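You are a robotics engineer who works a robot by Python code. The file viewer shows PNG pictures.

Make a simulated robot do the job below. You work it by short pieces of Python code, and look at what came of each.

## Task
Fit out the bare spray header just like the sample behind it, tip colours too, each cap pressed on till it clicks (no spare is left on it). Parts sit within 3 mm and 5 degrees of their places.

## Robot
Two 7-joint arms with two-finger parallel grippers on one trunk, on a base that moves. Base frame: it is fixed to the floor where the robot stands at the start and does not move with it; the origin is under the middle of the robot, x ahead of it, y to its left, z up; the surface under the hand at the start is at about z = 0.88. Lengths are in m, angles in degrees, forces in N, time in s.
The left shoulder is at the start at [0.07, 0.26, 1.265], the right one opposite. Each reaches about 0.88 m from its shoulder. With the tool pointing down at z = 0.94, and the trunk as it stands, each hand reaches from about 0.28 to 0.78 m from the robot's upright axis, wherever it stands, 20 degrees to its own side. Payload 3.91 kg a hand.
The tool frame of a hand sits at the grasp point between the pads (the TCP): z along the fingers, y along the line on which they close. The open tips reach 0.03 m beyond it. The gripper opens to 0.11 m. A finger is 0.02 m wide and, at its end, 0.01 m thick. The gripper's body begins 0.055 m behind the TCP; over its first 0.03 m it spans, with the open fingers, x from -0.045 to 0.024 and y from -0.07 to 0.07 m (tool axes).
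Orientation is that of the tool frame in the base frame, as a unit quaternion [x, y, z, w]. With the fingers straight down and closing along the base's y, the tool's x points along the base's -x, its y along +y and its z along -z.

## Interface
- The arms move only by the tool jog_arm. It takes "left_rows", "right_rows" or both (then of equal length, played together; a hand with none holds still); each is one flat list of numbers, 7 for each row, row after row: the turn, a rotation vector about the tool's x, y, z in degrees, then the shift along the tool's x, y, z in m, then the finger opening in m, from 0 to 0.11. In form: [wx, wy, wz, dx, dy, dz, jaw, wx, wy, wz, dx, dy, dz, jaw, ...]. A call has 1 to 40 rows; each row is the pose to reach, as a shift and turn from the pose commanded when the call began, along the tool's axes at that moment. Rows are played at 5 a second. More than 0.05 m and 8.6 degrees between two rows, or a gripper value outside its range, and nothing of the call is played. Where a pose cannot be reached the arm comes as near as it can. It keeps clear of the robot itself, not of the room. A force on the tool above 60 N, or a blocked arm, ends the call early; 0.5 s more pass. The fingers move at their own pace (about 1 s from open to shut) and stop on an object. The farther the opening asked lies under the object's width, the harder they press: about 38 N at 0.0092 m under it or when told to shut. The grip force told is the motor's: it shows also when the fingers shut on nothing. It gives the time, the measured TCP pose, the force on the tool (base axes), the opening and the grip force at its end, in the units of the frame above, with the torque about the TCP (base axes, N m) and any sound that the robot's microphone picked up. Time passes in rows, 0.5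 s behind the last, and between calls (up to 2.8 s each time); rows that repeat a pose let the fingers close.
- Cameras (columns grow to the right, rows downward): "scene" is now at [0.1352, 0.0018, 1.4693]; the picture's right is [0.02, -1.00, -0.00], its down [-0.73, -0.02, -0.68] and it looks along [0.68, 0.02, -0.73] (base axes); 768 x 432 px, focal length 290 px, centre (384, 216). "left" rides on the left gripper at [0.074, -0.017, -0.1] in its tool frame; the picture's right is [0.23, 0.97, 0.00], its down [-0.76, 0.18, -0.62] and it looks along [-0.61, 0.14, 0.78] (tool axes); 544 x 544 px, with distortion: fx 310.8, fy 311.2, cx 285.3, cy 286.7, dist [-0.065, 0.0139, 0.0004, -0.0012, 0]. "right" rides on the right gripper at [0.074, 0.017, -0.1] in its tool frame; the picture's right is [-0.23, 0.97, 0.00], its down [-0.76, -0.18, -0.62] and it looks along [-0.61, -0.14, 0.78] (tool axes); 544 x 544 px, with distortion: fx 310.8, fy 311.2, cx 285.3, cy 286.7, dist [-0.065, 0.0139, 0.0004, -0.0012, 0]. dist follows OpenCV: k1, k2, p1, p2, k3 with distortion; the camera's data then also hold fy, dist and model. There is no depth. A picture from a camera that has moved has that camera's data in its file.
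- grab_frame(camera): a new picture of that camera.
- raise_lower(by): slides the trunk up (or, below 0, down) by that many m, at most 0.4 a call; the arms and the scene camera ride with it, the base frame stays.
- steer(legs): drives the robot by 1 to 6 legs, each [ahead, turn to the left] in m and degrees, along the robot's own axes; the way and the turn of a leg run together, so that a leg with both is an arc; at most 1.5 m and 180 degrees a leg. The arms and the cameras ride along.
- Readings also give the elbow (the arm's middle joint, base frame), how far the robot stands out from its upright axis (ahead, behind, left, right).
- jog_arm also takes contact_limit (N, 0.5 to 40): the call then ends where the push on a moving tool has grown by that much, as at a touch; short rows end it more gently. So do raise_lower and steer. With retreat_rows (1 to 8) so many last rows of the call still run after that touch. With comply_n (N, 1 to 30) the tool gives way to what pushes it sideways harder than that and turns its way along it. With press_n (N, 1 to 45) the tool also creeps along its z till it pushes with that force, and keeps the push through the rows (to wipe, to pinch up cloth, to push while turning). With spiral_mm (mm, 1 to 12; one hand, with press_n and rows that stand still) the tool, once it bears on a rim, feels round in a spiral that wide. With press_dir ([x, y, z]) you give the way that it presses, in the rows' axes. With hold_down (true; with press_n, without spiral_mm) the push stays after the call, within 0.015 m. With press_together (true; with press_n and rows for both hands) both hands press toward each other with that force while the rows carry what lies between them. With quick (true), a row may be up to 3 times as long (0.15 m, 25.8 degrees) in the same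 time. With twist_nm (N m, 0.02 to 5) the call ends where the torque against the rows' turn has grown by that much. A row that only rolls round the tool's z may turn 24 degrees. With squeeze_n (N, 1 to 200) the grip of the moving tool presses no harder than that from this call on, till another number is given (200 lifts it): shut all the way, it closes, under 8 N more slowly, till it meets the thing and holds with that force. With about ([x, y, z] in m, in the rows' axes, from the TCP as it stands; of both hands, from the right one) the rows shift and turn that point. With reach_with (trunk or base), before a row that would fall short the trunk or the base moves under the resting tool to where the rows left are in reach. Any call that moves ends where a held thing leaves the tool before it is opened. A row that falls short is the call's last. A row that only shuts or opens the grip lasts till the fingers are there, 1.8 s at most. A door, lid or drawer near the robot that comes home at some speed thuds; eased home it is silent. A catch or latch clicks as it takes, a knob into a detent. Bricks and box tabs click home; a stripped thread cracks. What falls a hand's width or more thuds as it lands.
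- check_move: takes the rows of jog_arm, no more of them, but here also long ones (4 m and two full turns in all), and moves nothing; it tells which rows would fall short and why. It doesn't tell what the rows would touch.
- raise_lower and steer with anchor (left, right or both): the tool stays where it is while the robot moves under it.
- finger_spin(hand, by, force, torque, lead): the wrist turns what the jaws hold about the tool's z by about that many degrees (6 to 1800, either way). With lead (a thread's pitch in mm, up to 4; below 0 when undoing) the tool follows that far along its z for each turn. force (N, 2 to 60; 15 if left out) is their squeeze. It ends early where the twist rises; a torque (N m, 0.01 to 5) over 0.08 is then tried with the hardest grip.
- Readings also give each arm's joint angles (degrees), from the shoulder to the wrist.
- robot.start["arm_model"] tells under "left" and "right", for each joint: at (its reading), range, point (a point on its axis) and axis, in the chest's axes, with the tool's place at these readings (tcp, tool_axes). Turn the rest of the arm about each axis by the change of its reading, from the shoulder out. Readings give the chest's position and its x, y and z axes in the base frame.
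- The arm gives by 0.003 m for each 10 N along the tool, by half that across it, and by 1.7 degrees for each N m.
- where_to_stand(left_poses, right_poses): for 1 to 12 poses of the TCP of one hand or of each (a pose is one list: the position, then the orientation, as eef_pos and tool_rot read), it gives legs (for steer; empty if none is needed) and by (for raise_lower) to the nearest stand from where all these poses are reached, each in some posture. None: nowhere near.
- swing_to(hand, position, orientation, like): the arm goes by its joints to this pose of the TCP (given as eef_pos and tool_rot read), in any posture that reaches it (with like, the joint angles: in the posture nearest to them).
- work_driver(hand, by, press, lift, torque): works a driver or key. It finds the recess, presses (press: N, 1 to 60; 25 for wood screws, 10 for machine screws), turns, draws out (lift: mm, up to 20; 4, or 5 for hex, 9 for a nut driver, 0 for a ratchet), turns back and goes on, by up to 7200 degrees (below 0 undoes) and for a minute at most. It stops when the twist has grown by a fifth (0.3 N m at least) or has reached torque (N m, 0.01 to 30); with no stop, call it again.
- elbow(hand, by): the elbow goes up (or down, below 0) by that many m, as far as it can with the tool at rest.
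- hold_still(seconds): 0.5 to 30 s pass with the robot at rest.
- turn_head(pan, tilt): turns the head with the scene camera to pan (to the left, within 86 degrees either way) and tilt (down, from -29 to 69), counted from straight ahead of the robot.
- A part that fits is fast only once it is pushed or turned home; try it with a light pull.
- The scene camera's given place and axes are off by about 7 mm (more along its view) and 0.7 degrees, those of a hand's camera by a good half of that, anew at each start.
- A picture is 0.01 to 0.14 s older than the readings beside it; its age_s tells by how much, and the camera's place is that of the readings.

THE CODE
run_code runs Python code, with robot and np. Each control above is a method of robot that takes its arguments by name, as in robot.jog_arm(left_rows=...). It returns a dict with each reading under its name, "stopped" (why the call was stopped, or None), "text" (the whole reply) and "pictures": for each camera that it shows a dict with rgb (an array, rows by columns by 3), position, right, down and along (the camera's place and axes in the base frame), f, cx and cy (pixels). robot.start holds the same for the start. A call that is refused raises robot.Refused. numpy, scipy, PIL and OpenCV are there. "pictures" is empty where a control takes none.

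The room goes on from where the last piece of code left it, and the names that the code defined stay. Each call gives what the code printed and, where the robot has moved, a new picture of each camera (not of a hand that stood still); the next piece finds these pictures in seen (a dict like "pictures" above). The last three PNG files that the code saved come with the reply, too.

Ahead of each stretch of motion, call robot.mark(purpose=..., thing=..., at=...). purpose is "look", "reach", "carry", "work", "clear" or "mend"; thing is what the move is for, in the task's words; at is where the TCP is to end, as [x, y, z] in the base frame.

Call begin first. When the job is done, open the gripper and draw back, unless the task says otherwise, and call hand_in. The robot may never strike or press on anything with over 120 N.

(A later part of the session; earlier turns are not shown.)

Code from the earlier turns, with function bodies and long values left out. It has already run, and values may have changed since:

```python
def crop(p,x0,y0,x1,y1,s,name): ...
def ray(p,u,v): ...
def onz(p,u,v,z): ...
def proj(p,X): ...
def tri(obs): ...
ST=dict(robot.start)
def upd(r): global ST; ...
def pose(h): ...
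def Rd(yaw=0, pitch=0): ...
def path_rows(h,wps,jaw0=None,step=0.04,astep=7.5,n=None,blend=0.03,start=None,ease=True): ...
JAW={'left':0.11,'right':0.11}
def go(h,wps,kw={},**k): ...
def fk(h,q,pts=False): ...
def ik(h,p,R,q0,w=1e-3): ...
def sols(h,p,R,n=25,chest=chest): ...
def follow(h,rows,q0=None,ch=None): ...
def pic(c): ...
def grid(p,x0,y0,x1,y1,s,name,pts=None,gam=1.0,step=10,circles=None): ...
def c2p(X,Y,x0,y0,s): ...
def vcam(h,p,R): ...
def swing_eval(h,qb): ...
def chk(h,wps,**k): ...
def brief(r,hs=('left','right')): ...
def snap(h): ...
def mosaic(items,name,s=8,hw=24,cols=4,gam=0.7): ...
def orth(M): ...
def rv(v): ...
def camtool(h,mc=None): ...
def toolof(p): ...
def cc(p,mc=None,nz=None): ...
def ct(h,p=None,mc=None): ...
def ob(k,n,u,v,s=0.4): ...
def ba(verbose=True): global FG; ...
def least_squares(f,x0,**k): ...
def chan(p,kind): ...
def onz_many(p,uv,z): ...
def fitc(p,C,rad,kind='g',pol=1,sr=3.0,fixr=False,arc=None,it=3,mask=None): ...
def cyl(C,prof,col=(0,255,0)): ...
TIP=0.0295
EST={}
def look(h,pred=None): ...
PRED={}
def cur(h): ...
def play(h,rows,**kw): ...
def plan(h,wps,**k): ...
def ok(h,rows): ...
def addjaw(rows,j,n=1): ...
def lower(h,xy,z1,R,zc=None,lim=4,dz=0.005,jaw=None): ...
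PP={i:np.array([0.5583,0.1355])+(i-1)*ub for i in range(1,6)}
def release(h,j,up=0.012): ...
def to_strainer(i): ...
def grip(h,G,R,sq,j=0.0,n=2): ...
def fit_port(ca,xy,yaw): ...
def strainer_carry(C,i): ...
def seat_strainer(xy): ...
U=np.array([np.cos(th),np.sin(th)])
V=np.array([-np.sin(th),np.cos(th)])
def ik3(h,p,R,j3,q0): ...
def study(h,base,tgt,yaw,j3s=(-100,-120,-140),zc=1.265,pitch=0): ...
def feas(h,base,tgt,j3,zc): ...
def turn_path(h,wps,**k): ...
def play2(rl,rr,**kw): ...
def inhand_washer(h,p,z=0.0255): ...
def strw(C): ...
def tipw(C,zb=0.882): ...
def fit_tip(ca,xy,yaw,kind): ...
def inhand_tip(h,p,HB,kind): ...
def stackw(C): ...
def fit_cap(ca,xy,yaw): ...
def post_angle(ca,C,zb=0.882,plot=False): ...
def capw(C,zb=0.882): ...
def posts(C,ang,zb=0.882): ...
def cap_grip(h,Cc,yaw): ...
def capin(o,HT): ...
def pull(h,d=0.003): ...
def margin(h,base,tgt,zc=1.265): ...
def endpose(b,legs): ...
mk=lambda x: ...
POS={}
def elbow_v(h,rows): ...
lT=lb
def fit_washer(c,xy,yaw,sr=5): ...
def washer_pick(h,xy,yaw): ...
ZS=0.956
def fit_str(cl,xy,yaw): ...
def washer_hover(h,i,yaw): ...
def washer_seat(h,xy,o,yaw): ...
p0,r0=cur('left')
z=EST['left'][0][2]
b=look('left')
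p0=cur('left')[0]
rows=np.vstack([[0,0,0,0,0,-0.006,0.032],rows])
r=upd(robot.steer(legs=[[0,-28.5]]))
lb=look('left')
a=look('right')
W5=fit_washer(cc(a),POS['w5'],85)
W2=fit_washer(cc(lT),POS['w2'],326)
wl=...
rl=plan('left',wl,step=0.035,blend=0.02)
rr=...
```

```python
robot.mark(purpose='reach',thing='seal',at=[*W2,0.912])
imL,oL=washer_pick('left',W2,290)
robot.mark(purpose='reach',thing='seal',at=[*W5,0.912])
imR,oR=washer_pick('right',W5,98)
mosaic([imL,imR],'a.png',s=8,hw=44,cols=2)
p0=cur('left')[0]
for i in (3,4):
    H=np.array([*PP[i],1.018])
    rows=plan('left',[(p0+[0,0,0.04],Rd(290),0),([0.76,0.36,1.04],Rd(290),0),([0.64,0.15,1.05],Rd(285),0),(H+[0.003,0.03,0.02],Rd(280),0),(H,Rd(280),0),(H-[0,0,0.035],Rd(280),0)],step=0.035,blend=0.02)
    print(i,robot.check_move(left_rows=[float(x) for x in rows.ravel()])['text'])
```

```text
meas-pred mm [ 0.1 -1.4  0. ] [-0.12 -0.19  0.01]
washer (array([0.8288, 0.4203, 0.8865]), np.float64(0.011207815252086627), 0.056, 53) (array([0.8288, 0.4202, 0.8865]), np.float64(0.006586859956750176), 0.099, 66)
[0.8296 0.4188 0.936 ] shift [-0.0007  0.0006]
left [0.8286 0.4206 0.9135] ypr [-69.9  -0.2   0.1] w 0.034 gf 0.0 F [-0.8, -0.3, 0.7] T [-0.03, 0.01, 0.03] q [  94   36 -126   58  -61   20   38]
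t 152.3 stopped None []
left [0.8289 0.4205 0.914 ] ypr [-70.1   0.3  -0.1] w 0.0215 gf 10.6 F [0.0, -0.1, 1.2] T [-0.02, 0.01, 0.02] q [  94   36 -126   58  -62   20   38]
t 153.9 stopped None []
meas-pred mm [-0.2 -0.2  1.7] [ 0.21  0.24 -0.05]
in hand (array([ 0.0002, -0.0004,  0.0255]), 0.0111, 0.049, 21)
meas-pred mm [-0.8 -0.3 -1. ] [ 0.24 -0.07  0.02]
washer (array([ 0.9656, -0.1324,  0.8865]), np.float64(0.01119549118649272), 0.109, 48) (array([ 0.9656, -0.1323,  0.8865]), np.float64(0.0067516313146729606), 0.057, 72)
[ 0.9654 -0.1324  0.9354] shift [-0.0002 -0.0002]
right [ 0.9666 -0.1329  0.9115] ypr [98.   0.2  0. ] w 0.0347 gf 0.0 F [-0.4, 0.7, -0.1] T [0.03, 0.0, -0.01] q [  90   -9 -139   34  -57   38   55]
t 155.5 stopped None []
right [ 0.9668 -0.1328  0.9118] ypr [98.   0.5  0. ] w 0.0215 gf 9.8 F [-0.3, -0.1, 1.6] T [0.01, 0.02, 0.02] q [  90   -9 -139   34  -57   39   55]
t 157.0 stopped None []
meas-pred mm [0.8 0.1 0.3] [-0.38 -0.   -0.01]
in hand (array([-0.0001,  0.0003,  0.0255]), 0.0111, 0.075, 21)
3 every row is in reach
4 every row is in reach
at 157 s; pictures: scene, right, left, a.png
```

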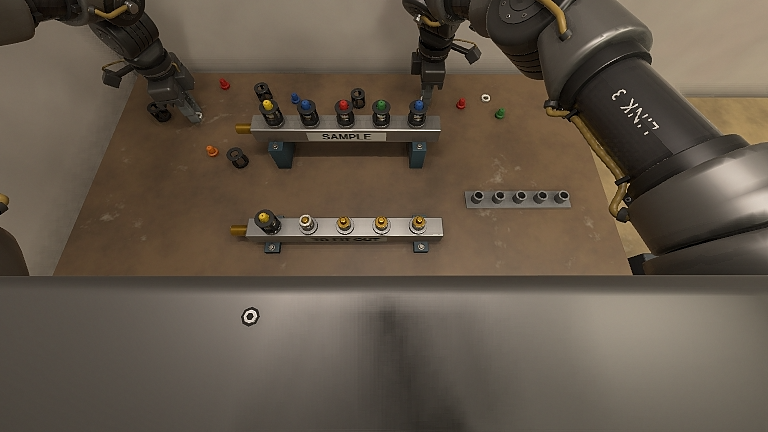

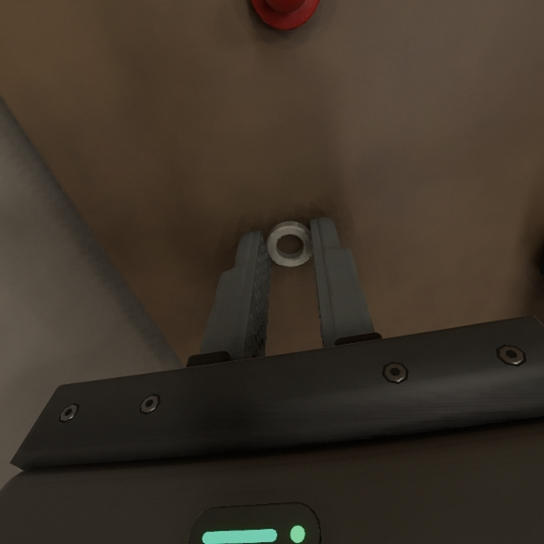

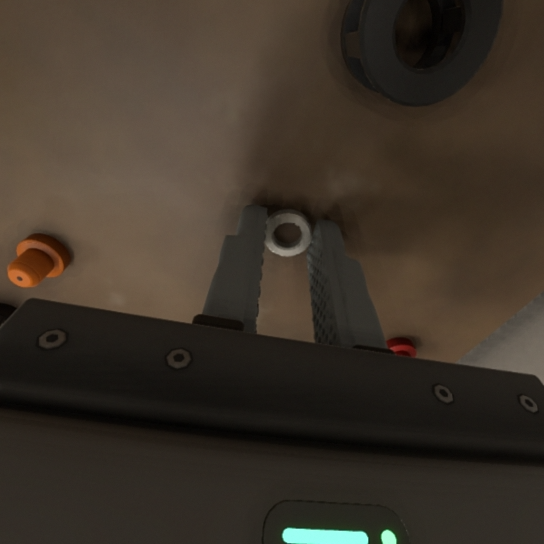

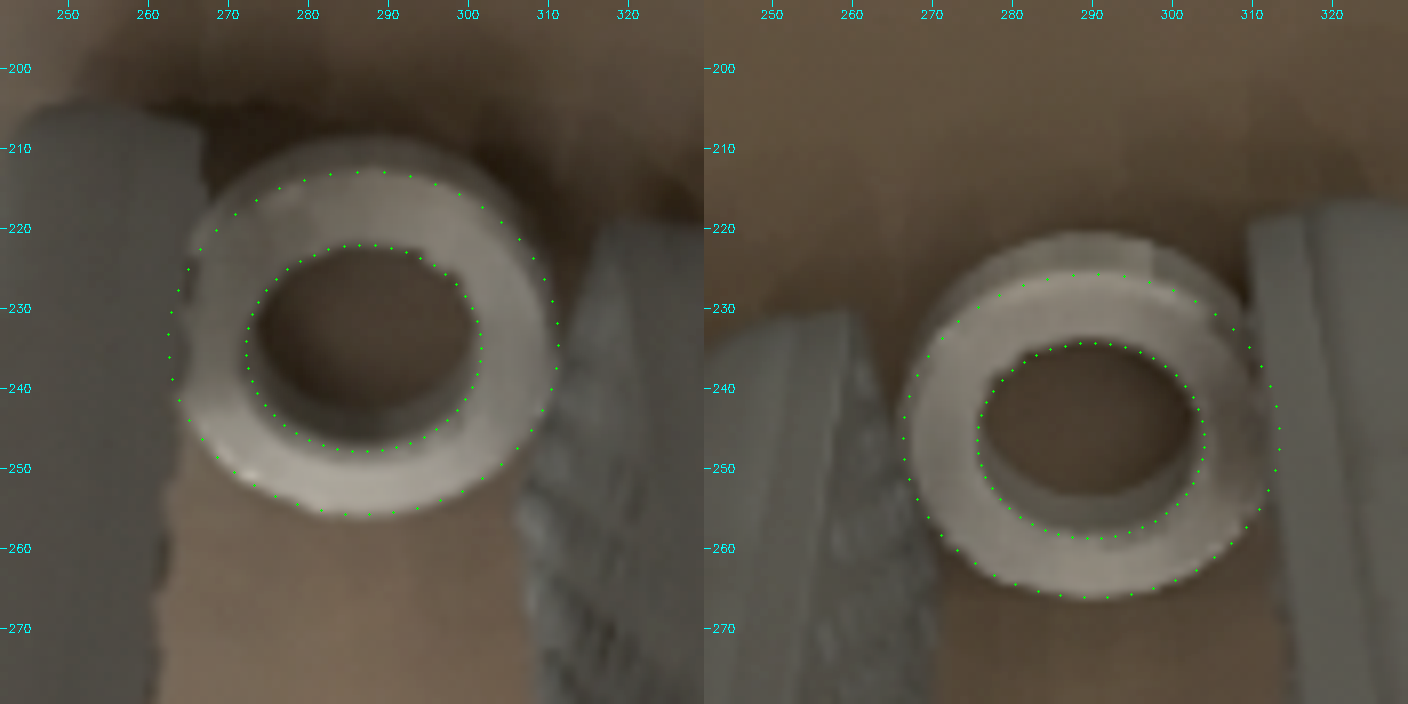

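```python
p0=cur('left')[0];H=np.array([*PP[3],1.009])
rl=plan('left',[(p0+[0,0,0.05],Rd(290),0),([0.76,0.36,1.04],Rd(290),0),([0.64,0.15,1.05],Rd(285),0),(H+[0.003,0.015,0.028],Rd(280),0),(H,Rd(280),0)],step=0.036,blend=0.02)
rl=np.vstack([[0,0,0,0,0,-0.004,0],rl]);print(elbow_v('left',rl).max())
p1=cur('right')[0]
rr=plan('right',[(p1+[0,0,0.05],Rd(98),0),([0.93,-0.22,1.03],Rd(98),0),([0.80,-0.27,1.05],Rd(98),0),([0.66,-0.26,1.05],Rd(98),0)],n=len(rl)-1,blend=0.025)
rr=np.vstack([[0,0,0,0,0,-0.004,0],rr])
robot.mark(purpose='carry',thing='seals',at=[*PP[3],0.987])
play2(rl,rr)
def washer_hover(h,i,yaw,o):
    a=look(h);c=cc(a);print(EST[h][0]);near=(yaw+180)%360
    f1=fitc(c,[*PP[i],0.937],0.017,'g',1,arc=(near,85),sr=5);f2=fitc(c,[*f1[0][:2],ZS-0.0015],0.0112,'y',1,arc=(near,75),sr=4,fixr=True)
    print('shoulder',f1,'\nflange',f2);tp,tR=EST[h]
    mosaic([(c,287,220,None,strw(f2[0])+cyl(f1[0],[(0.937,0.017)],(255,0,0))+cyl(tp+tR.apply([o[0],o[1],0]),[(tp[2]-0.0255,0.0111),(tp[2]-0.0255,0.0067)],(0,0,255)))],'a.png',s=8,hw=52,cols=1)
    return f2[0][:2]
xy=washer_hover('left',3,280,oL)
```

```text
0.362
left [ 0.5797 -0.0038  1.0085] ypr [-80.   -0.    0.2] w 0.0218 gf 10.8 F [1.0, -0.5, 0.1] T [0.04, -0.07, -0.01] q [ 108    2 -108  139  -65   -1  136]
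right [ 0.6607 -0.2612  1.0497] ypr [98.  -0.2 -0. ] w 0.0215 gf 10.4 F [0.4, 0.3, 0.1] T [0.02, 0.0, -0.01] q [ 114   28 -110  143  -69    6  112]
t 161.4 stopped None []
meas-pred mm [ 1.  -0.5 -0.9] [-0.05 -0.19 -0.  ]
[ 0.5788 -0.0034  1.0084]
shoulder (array([ 0.578, -0.002,  0.937]), np.float64(0.016760048895250994), 0.048, 34) 
flange (array([ 0.5775, -0.0016,  0.9545]), 0.0112, 0.103, 31)
at 161 s; pictures: scene, right, left, a.png
```

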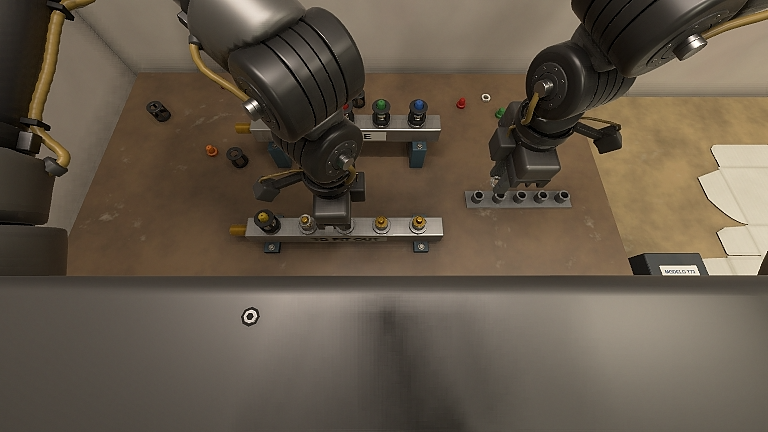

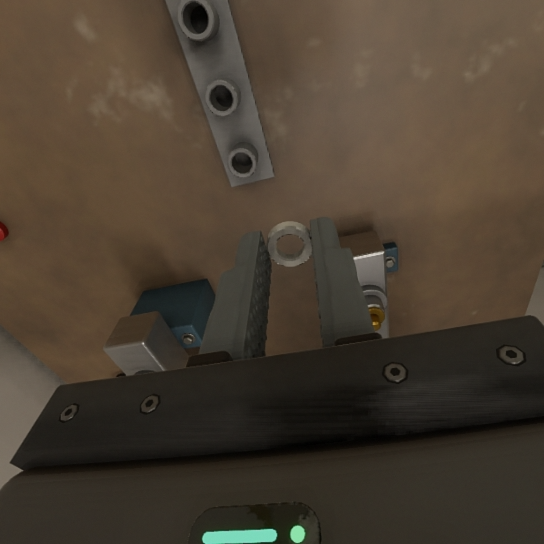

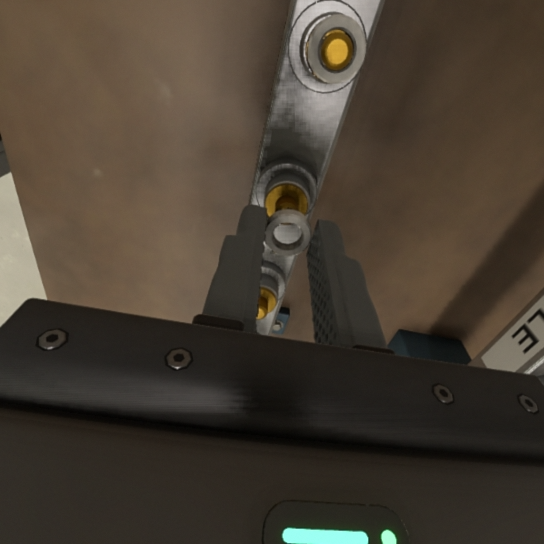

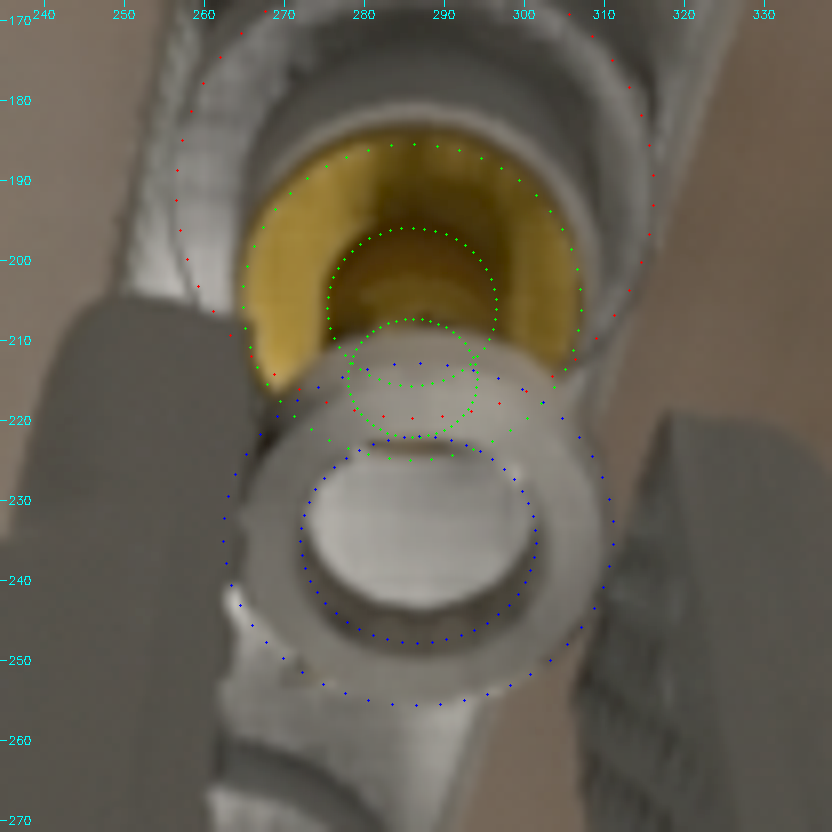

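```python
def washer_seat(h,xy,o,yaw):
    lower(h,np.array(xy)-Rd(yaw).apply([o[0],o[1],0])[:2],0.982,Rd(yaw),lim=4.5,zc=cur(h)[0][2]-0.004,dz=0.004)
    a=look(h);z=EST[h][0][2];print('z',z)
    if z<0.9905:
        release(h,0.032);b=look(h)
        mosaic([(cc(a),287,234),(cc(b),287,234)],'a.png',s=7,hw=44,cols=2)
    else:
        print('TOO HIGH');mosaic([(cc(a),287,234)],'a.png',s=9,hw=44,cols=1)
washer_seat('left',xy,oL,280)
```

```text
left [ 0.5772 -0.0025  0.9877] ypr [-80.2  -0.2   0.1] w 0.0219 gf 11.0 F [0.3, 0.1, 0.1] T [-0.01, -0.02, -0.04] q [ 106    1 -111  138  -65   -5  135]
t 163.4 stopped stopped in row 7 (left hand): the force on the tool changed by as much as was asked; the commanded pose now lies on the row's line, as far along as the tool got ["stopped in row 7 (left hand): the force on the tool changed by as much as was asked; the commanded pose now lies on the row's line, as far along as the tool got"]
z 0.9872167181294575
left [ 0.5774 -0.0024  0.9877] ypr [-80.2   0.1  -0.1] w 0.0317 gf 0.0 F [0.8, -0.1, 0.0] T [-0.02, 0.0, 0.0] q [ 105    1 -111  138  -65   -4  135]
t 164.4 stopped None []
meas-pred mm [ 0.6  0.2 -0.3] [0.12 0.27 0.02]
at 164 s; pictures: scene, left, a.png
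```

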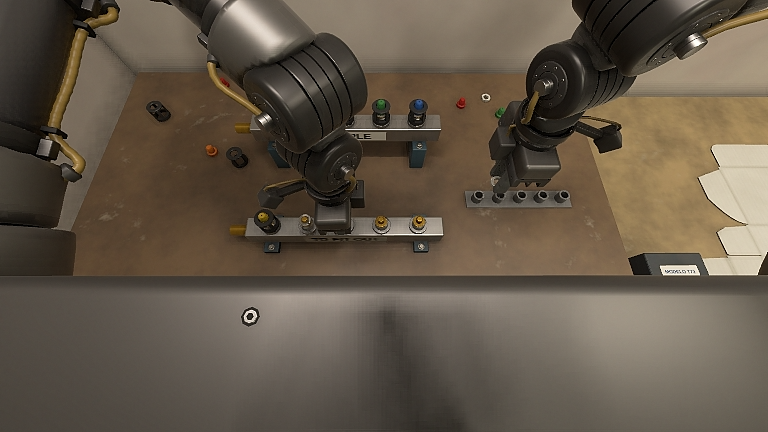

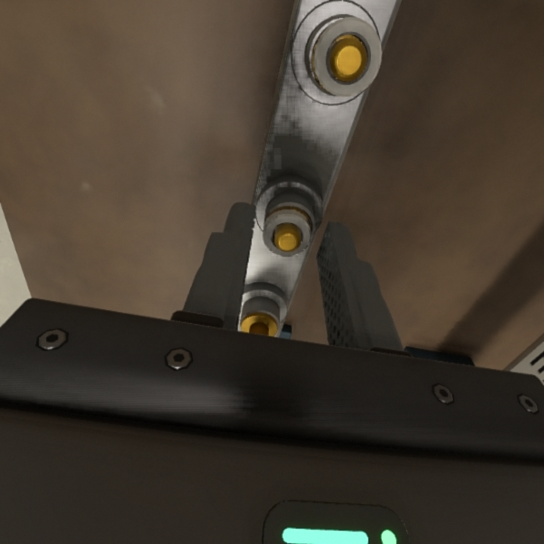

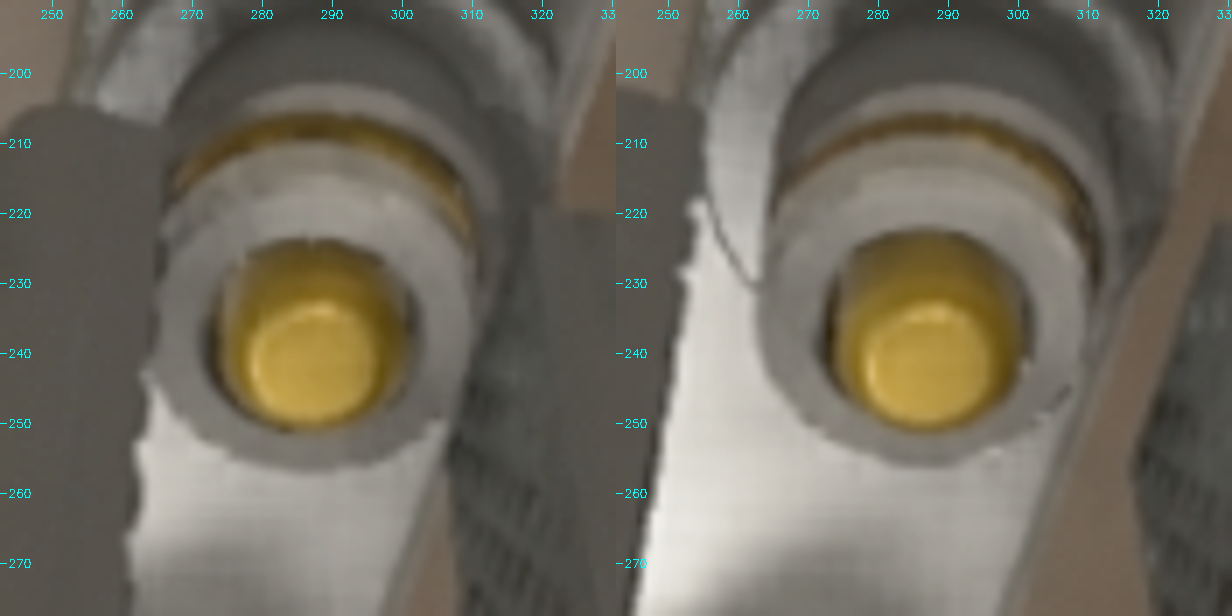

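```python
def uv2(u,v,z): return np.r_[u*U+v*V,z]
def first(rows,j,d=0.006): return np.vstack([[0,0,0,0,0,-d,j],rows])
p0=cur('left')[0];B1=POS['b1']
rl=plan('left',[(p0+[0,0,0.05],Rd(280),0.032),(uv2(0.68,-0.03,1.105),Rd(280),0.03),(uv2(0.87,0.045,1.10),Rd(280),0.028),([*B1,1.03],Rd(280),0.028),([*B1,0.945],Rd(280),0.028)],step=0.036,blend=0.02)
rl=first(rl,0.032);print(len(rl),elbow_v('left',rl).max())
H=np.array([*PP[5],1.009])
rr=plan('right',[(H+[0.015,-0.04,0.035],Rd(98),0),(H+[0,0,0.02],Rd(98),0),(H,Rd(98),0)],n=len(rl),blend=0.015)
robot.mark(purpose='carry',thing='seal (right hand); left hand goes to a blue tip',at=[*PP[5],0.987])
play2(rl,rr)
xy=washer_hover('right',5,98,oR)
```

```text
19 0.212
left [0.9137 0.1946 0.9455] ypr [-79.9  -0.1  -0.2] w 0.0289 gf 0.1 F [-0.6, 0.0, 0.2] T [0.01, 0.01, 0.02] q [  95   10 -126   51  -64   25   48]
right [ 0.5985 -0.144   1.0098] ypr [98.  -0.2  0.2] w 0.0215 gf 10.6 F [-0.7, 0.0, 0.8] T [-0.01, 0.01, -0.01] q [ 107    2 -107  138  -66    0  133]
t 168.8 stopped None []
meas-pred mm [ 0.2 -1.9  0.8] [0.14 0.18 0.03]
[ 0.5983 -0.1427  1.0095]
shoulder (array([ 0.5973, -0.1415,  0.937 ]), np.float64(0.016849495250859135), 0.06, 34) 
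flange (array([ 0.5976, -0.1409,  0.9545]), 0.0112, 0.049, 30)
at 169 s; pictures: scene, right, left, a.png
```

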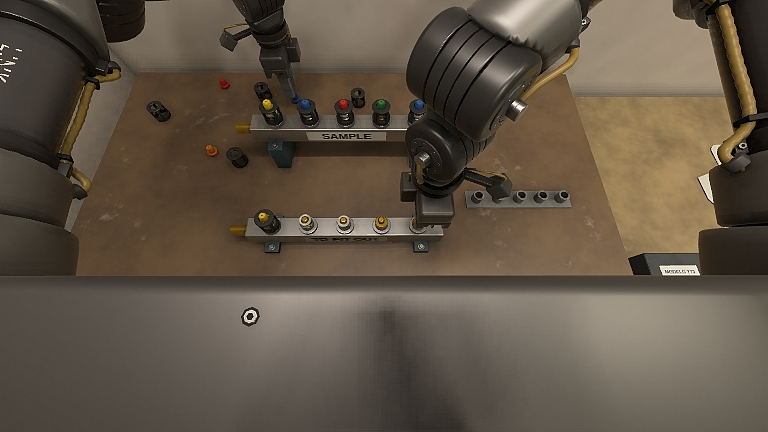

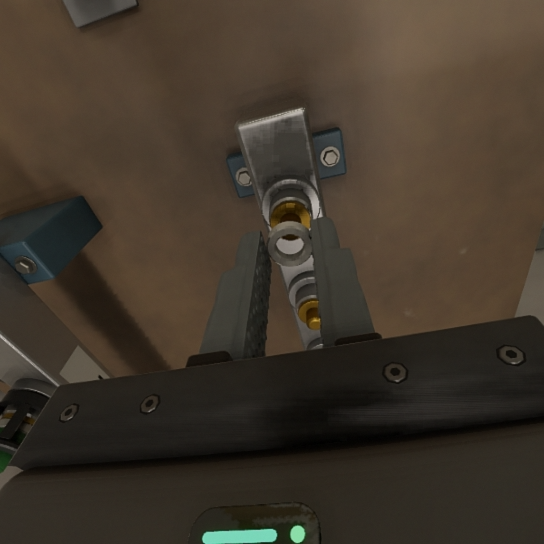

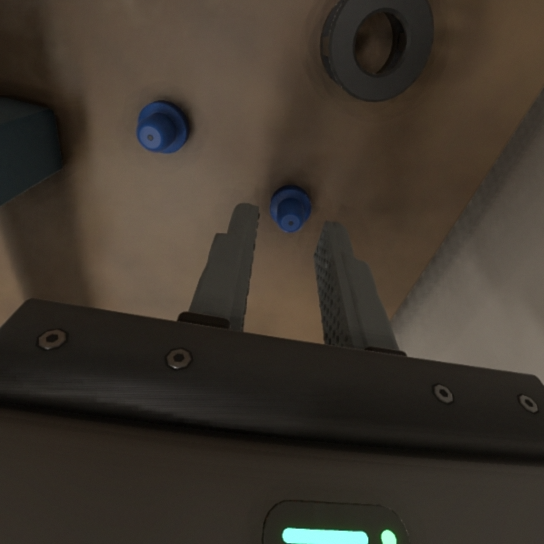

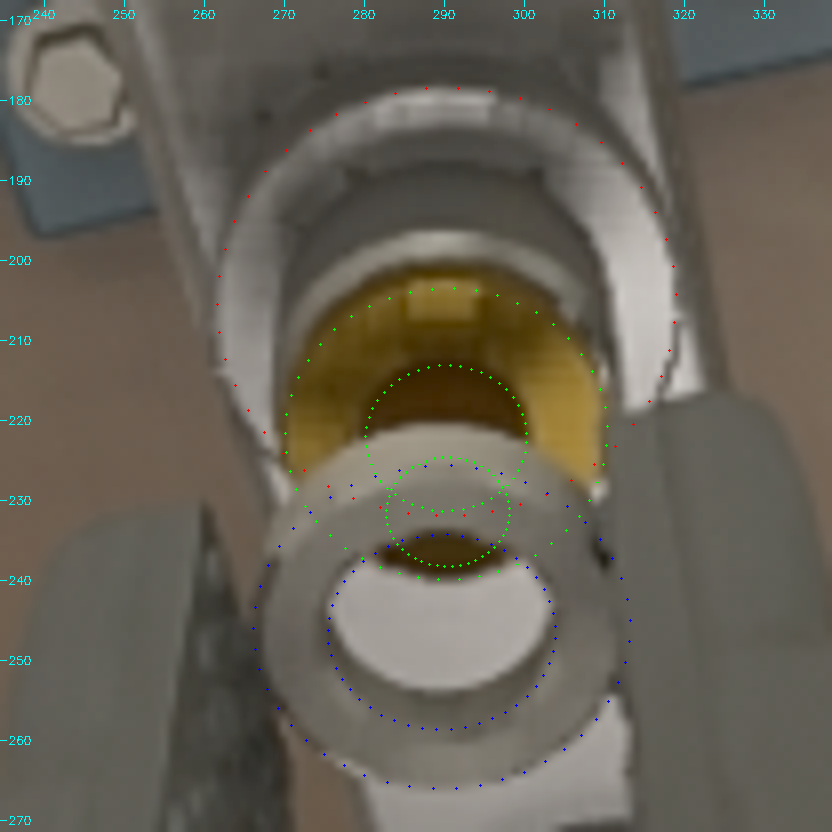

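```python
robot.mark(purpose='carry',thing='seal',at=[*PP[5],0.987])
washer_seat('right',xy,oR,98)
def tip_pick(h,xy,yaw,kind):
    a=look(h);c=cc(a);xy2=fit_tip(c,xy,yaw,kind);print(EST[h][0],'shift',xy2-xy)
    assert np.linalg.norm(xy2-xy)<0.005
    G=np.array([*xy2,0.8905+TIP])
    robot.mark(purpose='reach',thing='tip',at=list(G))
    rows=plan(h,[(G+[0,0,0.014],Rd(yaw),JAW[h]),(G,Rd(yaw),JAW[h])],n=4,blend=0.003)
    play(h,ok(h,addjaw(rows,0.0)),squeeze_n=15)
    b=look(h);HB=b['_t'][0][2]-0.882;print('HB',HB)
    o,cb=inhand_tip(h,b,HB,kind)
    mosaic([(c,288,215,None,tipw(xy2)),(cb,288,235,None,cyl(o,[(HB,0.011),(HB-0.006,0.011),(HB-0.0223,0.005)]))],'b.png',s=7,hw=44,cols=2,gam=0.6)
    assert 0.012<ST[h+'_gripper_width']<0.016
    return HB,o,a
if JAW['right']>0.02:
    HB,ot,lb1_=tip_pick('left',POS['b1']+[0.002,0],280,'b')
```

```text
right [ 0.5981 -0.1415  0.9852] ypr [98.  -0.2  0.2] w 0.0219 gf 10.2 F [-0.8, 0.2, -0.5] T [-0.04, -0.01, 0.0] q [ 104    1 -110  137  -66   -4  132]
t 170.8 stopped stopped in row 7 (right hand): the force on the tool changed by as much as was asked; the commanded pose now lies on the row's line, as far along as the tool got ["stopped in row 7 (right hand): the force on the tool changed by as much as was asked; the commanded pose now lies on the row's line, as far along as the tool got"]
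z 0.9865337384034074
right [ 0.5984 -0.1412  0.9868] ypr [98.  -0.2  0.2] w 0.0314 gf 0.0 F [0.7, -0.6, 0.1] T [-0.01, -0.02, -0.01] q [ 104    1 -110  137  -66   -4  132]
t 171.3 stopped None []
meas-pred mm [-0.4  0.7  1.2] [-0.05  0.03  0.02]
meas-pred mm [0.1 1.5 0.4] [-0.23  0.1   0.22]
tip (array([0.9149, 0.1934, 0.888 ]), np.float64(0.01117303409679511), 0.079, 22) (array([0.915, 0.193, 0.882]), 0.0111, 0.11, 28)
[0.9135 0.1938 0.9452] shift [-0.0004  0.0001]
left [0.9155 0.1935 0.9205] ypr [-79.9  -0.1  -0.2] w 0.0131 gf 12.6 F [0.3, 0.1, 1.5] T [-0.02, 0.01, 0.05] q [  92    9 -127   48  -63   26   47]
t 173.5 stopped None []
meas-pred mm [0.  0.3 0.1] [-0.22  0.15  0.18]
HB 0.03804512987430286
hole (array([ 0.0003, -0.0001,  0.0157]), np.float64(0.0012736321876334138), 0.042, 72)
at 174 s; pictures: scene, right, left, a.png, b.png
```

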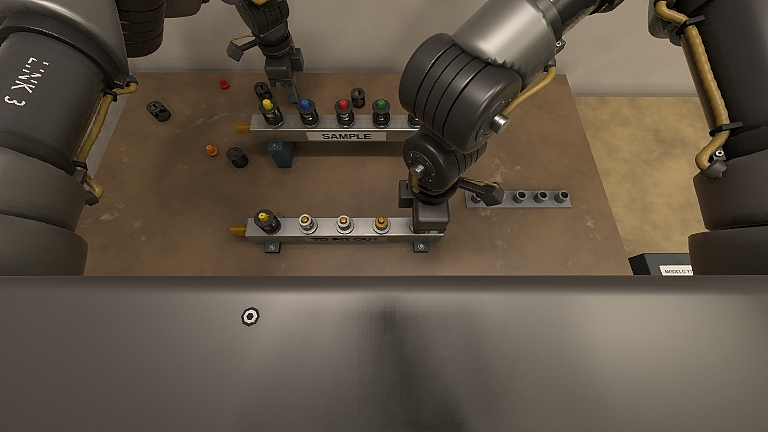

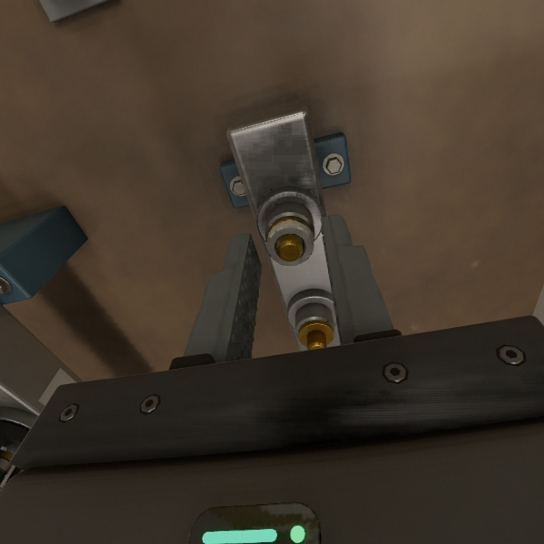

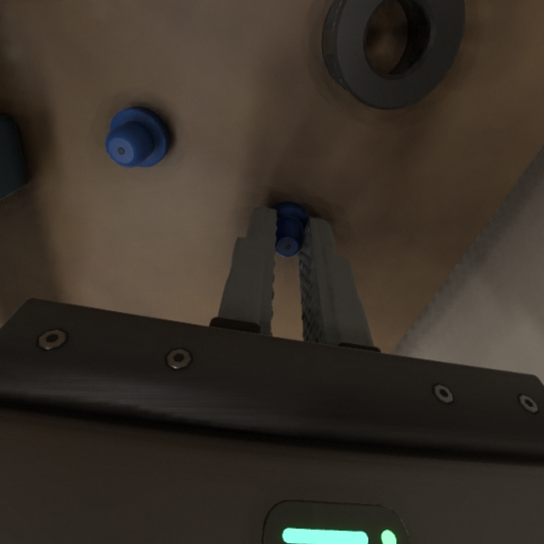

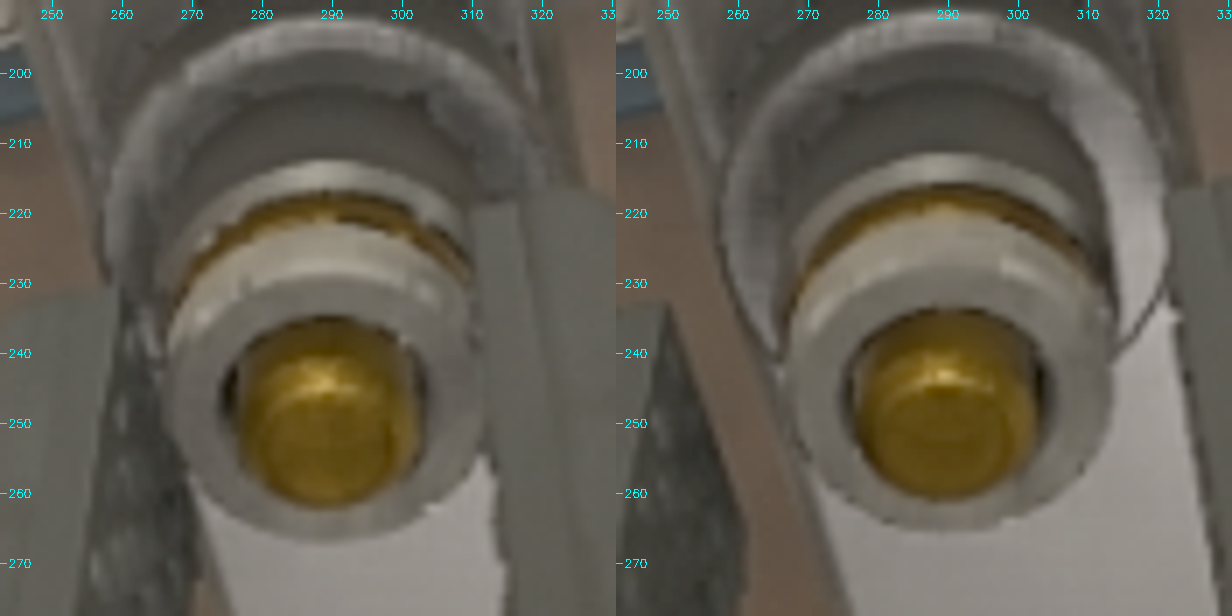

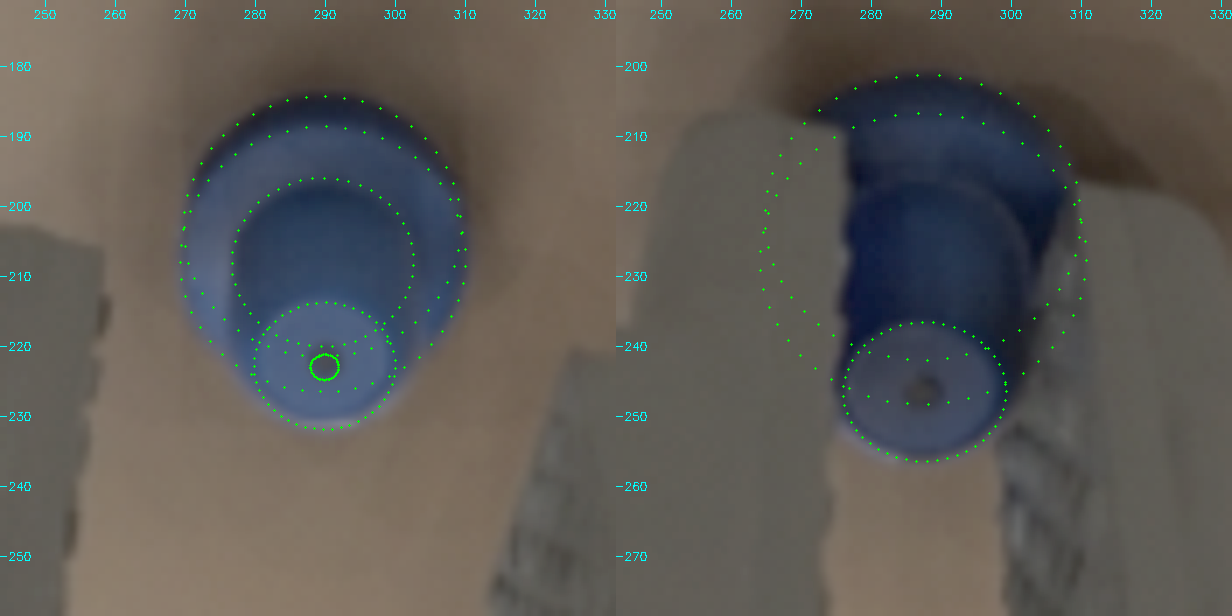

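```python
POS['b2']=onz(cc(lb1_),150,137.3,0.9043)[:2];print(POS['b2'])
p0=cur('left')[0];H=np.array([*PP[5],1.024])
rl=plan('left',[(p0+[0,0,0.06],Rd(280),0),(uv2(0.885,0.045,1.095),Rd(280),0),(uv2(0.85,0.03,1.108),Rd(280),0),(uv2(0.70,-0.10,1.108),Rd(280),0),(H+[0.01,0.01,0.035],Rd(280),0),(H,Rd(280),0)],step=0.036,blend=0.02)
rl=first(rl,0,0.005)
p1=cur('right')[0];W3=POS['w3']
rr=plan('right',[(p1+[0,0,0.045],Rd(98),0.034),([0.70,-0.25,1.045],Rd(98),0.034),([0.93,-0.285,1.02],Rd(98),0.034),([*W3,0.985],Rd(98),0.034),([*W3,0.936],Rd(98),0.034)],n=len(rl)-1,blend=0.02)
rr=first(rr,0.032)
robot.mark(purpose='carry',thing='blue tip (left hand); right hand goes to the last seal',at=[*PP[5],1.0])
play2(rl,rr)
def tip_hover(h,i,yaw,HB,o):
    a=look(h);c=cc(a);print(EST[h][0]);near=(yaw+180)%360
    f1=fitc(c,[*PP[i],0.937],0.017,'g',1,arc=(near,85),sr=5,fixr=True)
    f2=fitc(c,[*f1[0][:2],0.9615],0.0067,'B',-1,arc=(near,95),sr=3,fixr=True)
    f3=fitc(c,[*f1[0][:2],0.9545],0.0112,'y',1,arc=(near,70),sr=3,fixr=True)
    print('shoulder',f1,'\nseal hole',f2,'\nflange',f3);tp,tR=EST[h]
    o2,cb=inhand_tip(h,a,HB,'g')
    mosaic([(c,287,216,None,stackw(f2[0])+cyl(f1[0],[(0.937,0.017)],(255,0,0))+cyl(tp+tR.apply([o[0],o[1],0]),[(tp[2]-HB,0.011),(tp[2]-HB+0.0223,0.005)],(0,255,255)))],'a.png',s=9,hw=48,cols=1,gam=0.7)
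    return f1[0][:2],f2[0][:2],f3[0][:2],c
F=tip_hover('left',5,280,HB,ot)
```

```text
[0.8441 0.2067]
left [ 0.5974 -0.1412  1.0206] ypr [-80.3   0.4   0.1] w 0.0131 gf 13.6 F [-0.1, -0.3, -0.5] T [0.02, 0.0, -0.02] q [ 108  -16 -102  116  -67    9  134]
right [ 0.9926 -0.2884  0.9374] ypr [97.7  0.  -0.2] w 0.0353 gf 0.2 F [-0.6, -0.1, -0.2] T [-0.02, -0.01, -0.04] q [  94   11 -129   46  -63   29   40]
t 178.4 stopped None []
meas-pred mm [-0.8  0.4 -3.4] [ 0.35 -0.08 -0.26]
[ 0.5974 -0.1412  1.0206]
shoulder (array([ 0.5979, -0.141 ,  0.937 ]), 0.017, 0.057, 35) 
seal hole (array([ 0.5977, -0.1396,  0.9615]), 0.0067, 0.177, 37) 
flange (array([ 0.5977, -0.1394,  0.9545]), 0.0112, 0.065, 29)
hole (array([ 0.0003, -0.0002,  0.0157]), np.float64(0.0013151987210229072), 0.043, 72)
at 178 s; pictures: scene, right, left, a.png
```

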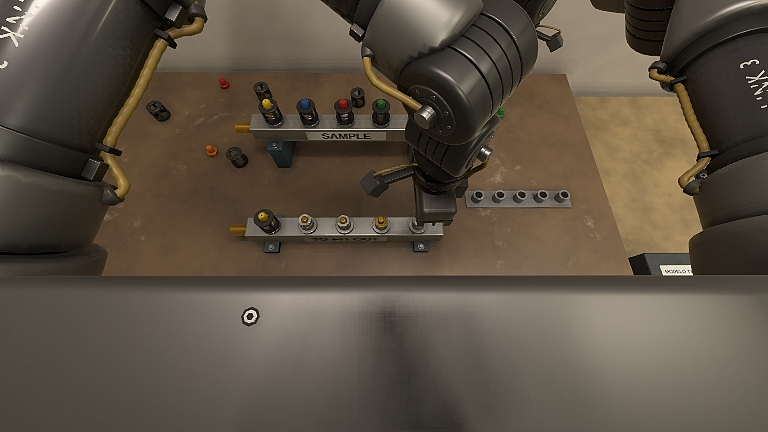

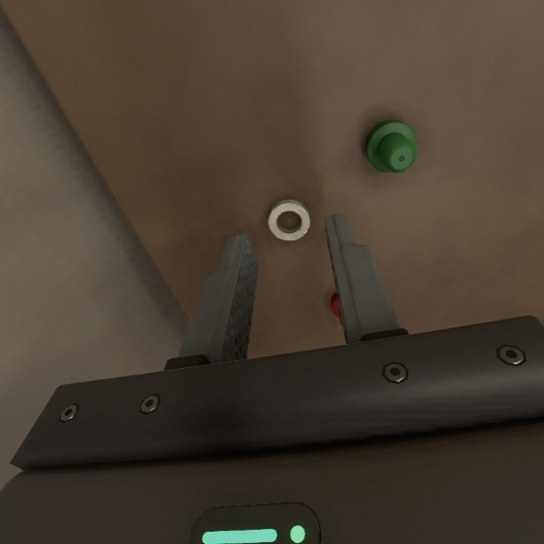

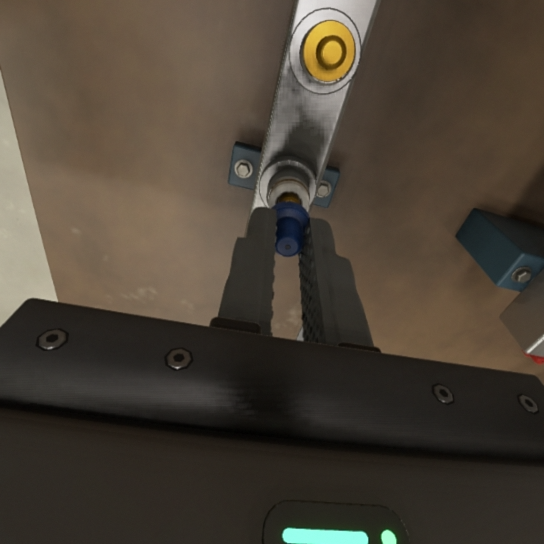

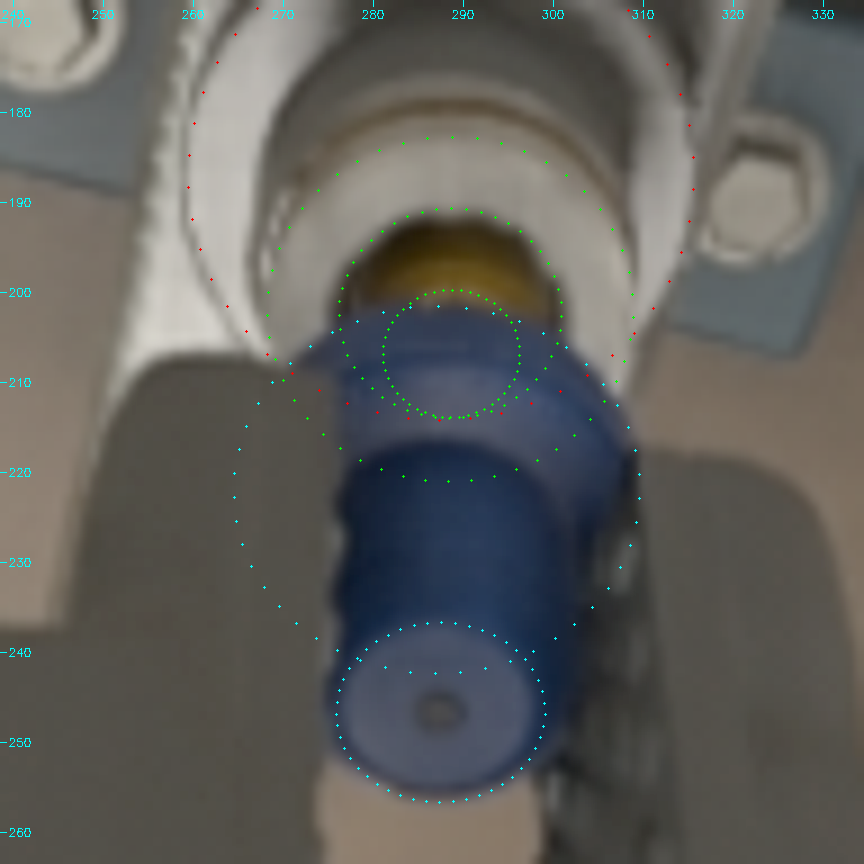

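```python
def tip_seat(h,xy,o,yaw,HB):
    zs=0.9625+HB
    lower(h,np.array(xy)-Rd(yaw).apply([o[0],o[1],0])[:2],zs-0.005,Rd(yaw),lim=4,zc=cur(h)[0][2]-0.006,dz=0.004)
    a=look(h);z=EST[h][0][2];print('z',z,'expected',zs)
    if z<zs+0.002:
        release(h,0.028);b=look(h)
        mosaic([(cc(a),287,230),(cc(b),287,230)],'a.png',s=7,hw=44,cols=2,gam=0.65);return True
    print('TOO HIGH');mosaic([(cc(a),287,230)],'a.png',s=9,hw=44,cols=1,gam=0.65);return False
robot.mark(purpose='carry',thing='blue tip',at=[*PP[5],1.0])
if tip_seat('left',[0.5977,-0.1397],ot,280,HB):
    robot.mark(purpose='reach',thing='seal',at=[*W3,0.912])
    rw3=snap('right')
    imR,oR=washer_pick('right',W3,98);mosaic([imR],'b.png',s=8,hw=44,cols=1)
```

```text
left [ 0.5957 -0.1416  1.0024] ypr [-79.9  -0.2   0.1] w 0.0131 gf 13.1 F [0.4, 0.0, 0.9] T [-0.02, -0.01, -0.01] q [ 106  -16 -104  116  -67    6  134]
t 180.4 stopped stopped in row 7 (left hand): the force on the tool changed by as much as was asked; the commanded pose now lies on the row's line, as far along as the tool got ["stopped in row 7 (left hand): the force on the tool changed by as much as was asked; the commanded pose now lies on the row's line, as far along as the tool got"]
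z 1.0012073046735432 expected 1.0005451298743029
left [ 0.5978 -0.1395  1.0006] ypr [-79.9  -0.2   0.1] w 0.0285 gf 0.1 F [0.3, -0.3, -0.6] T [0.06, 0.02, -0.02] q [ 106  -16 -104  116  -67    6  134]
t 181.0 stopped None []
meas-pred mm [ 1.   1.9 -0.3] [-0.01  0.03 -0.03]
meas-pred mm [-0.2  0.   2.3] [-0.42 -0.15 -0.22]
washer (array([ 0.9926, -0.2875,  0.8865]), np.float64(0.011101977836489542), 0.062, 52) (array([ 0.9927, -0.2876,  0.8865]), np.float64(0.006728727124561344), 0.056, 72)
[ 0.9921 -0.2875  0.9374] shift [ 0.0004 -0.    ]
right [ 0.9939 -0.2903  0.9113] ypr [97.9 -0.2  0.1] w 0.0343 gf 0.1 F [-0.9, 0.2, 0.0] T [-0.05, -0.02, -0.02] q [  90   10 -127   40  -64   27   36]
t 182.6 stopped None []
right [ 0.9934 -0.2898  0.9116] ypr [97.9 -0.2  0.1] w 0.0216 gf 11.0 F [1.0, 0.2, -0.4] T [0.0, 0.02, -0.01] q [  90   10 -127   40  -64   27   36]
t 184.3 stopped None []
meas-pred mm [ 0.6 -1.6  0.5] [ 0.28  0.03 -0.14]
in hand (array([-0.0008,  0.0001,  0.0255]), 0.0111, 0.008, 21)
at 184 s; pictures: scene, right, left, a.png, b.png
```

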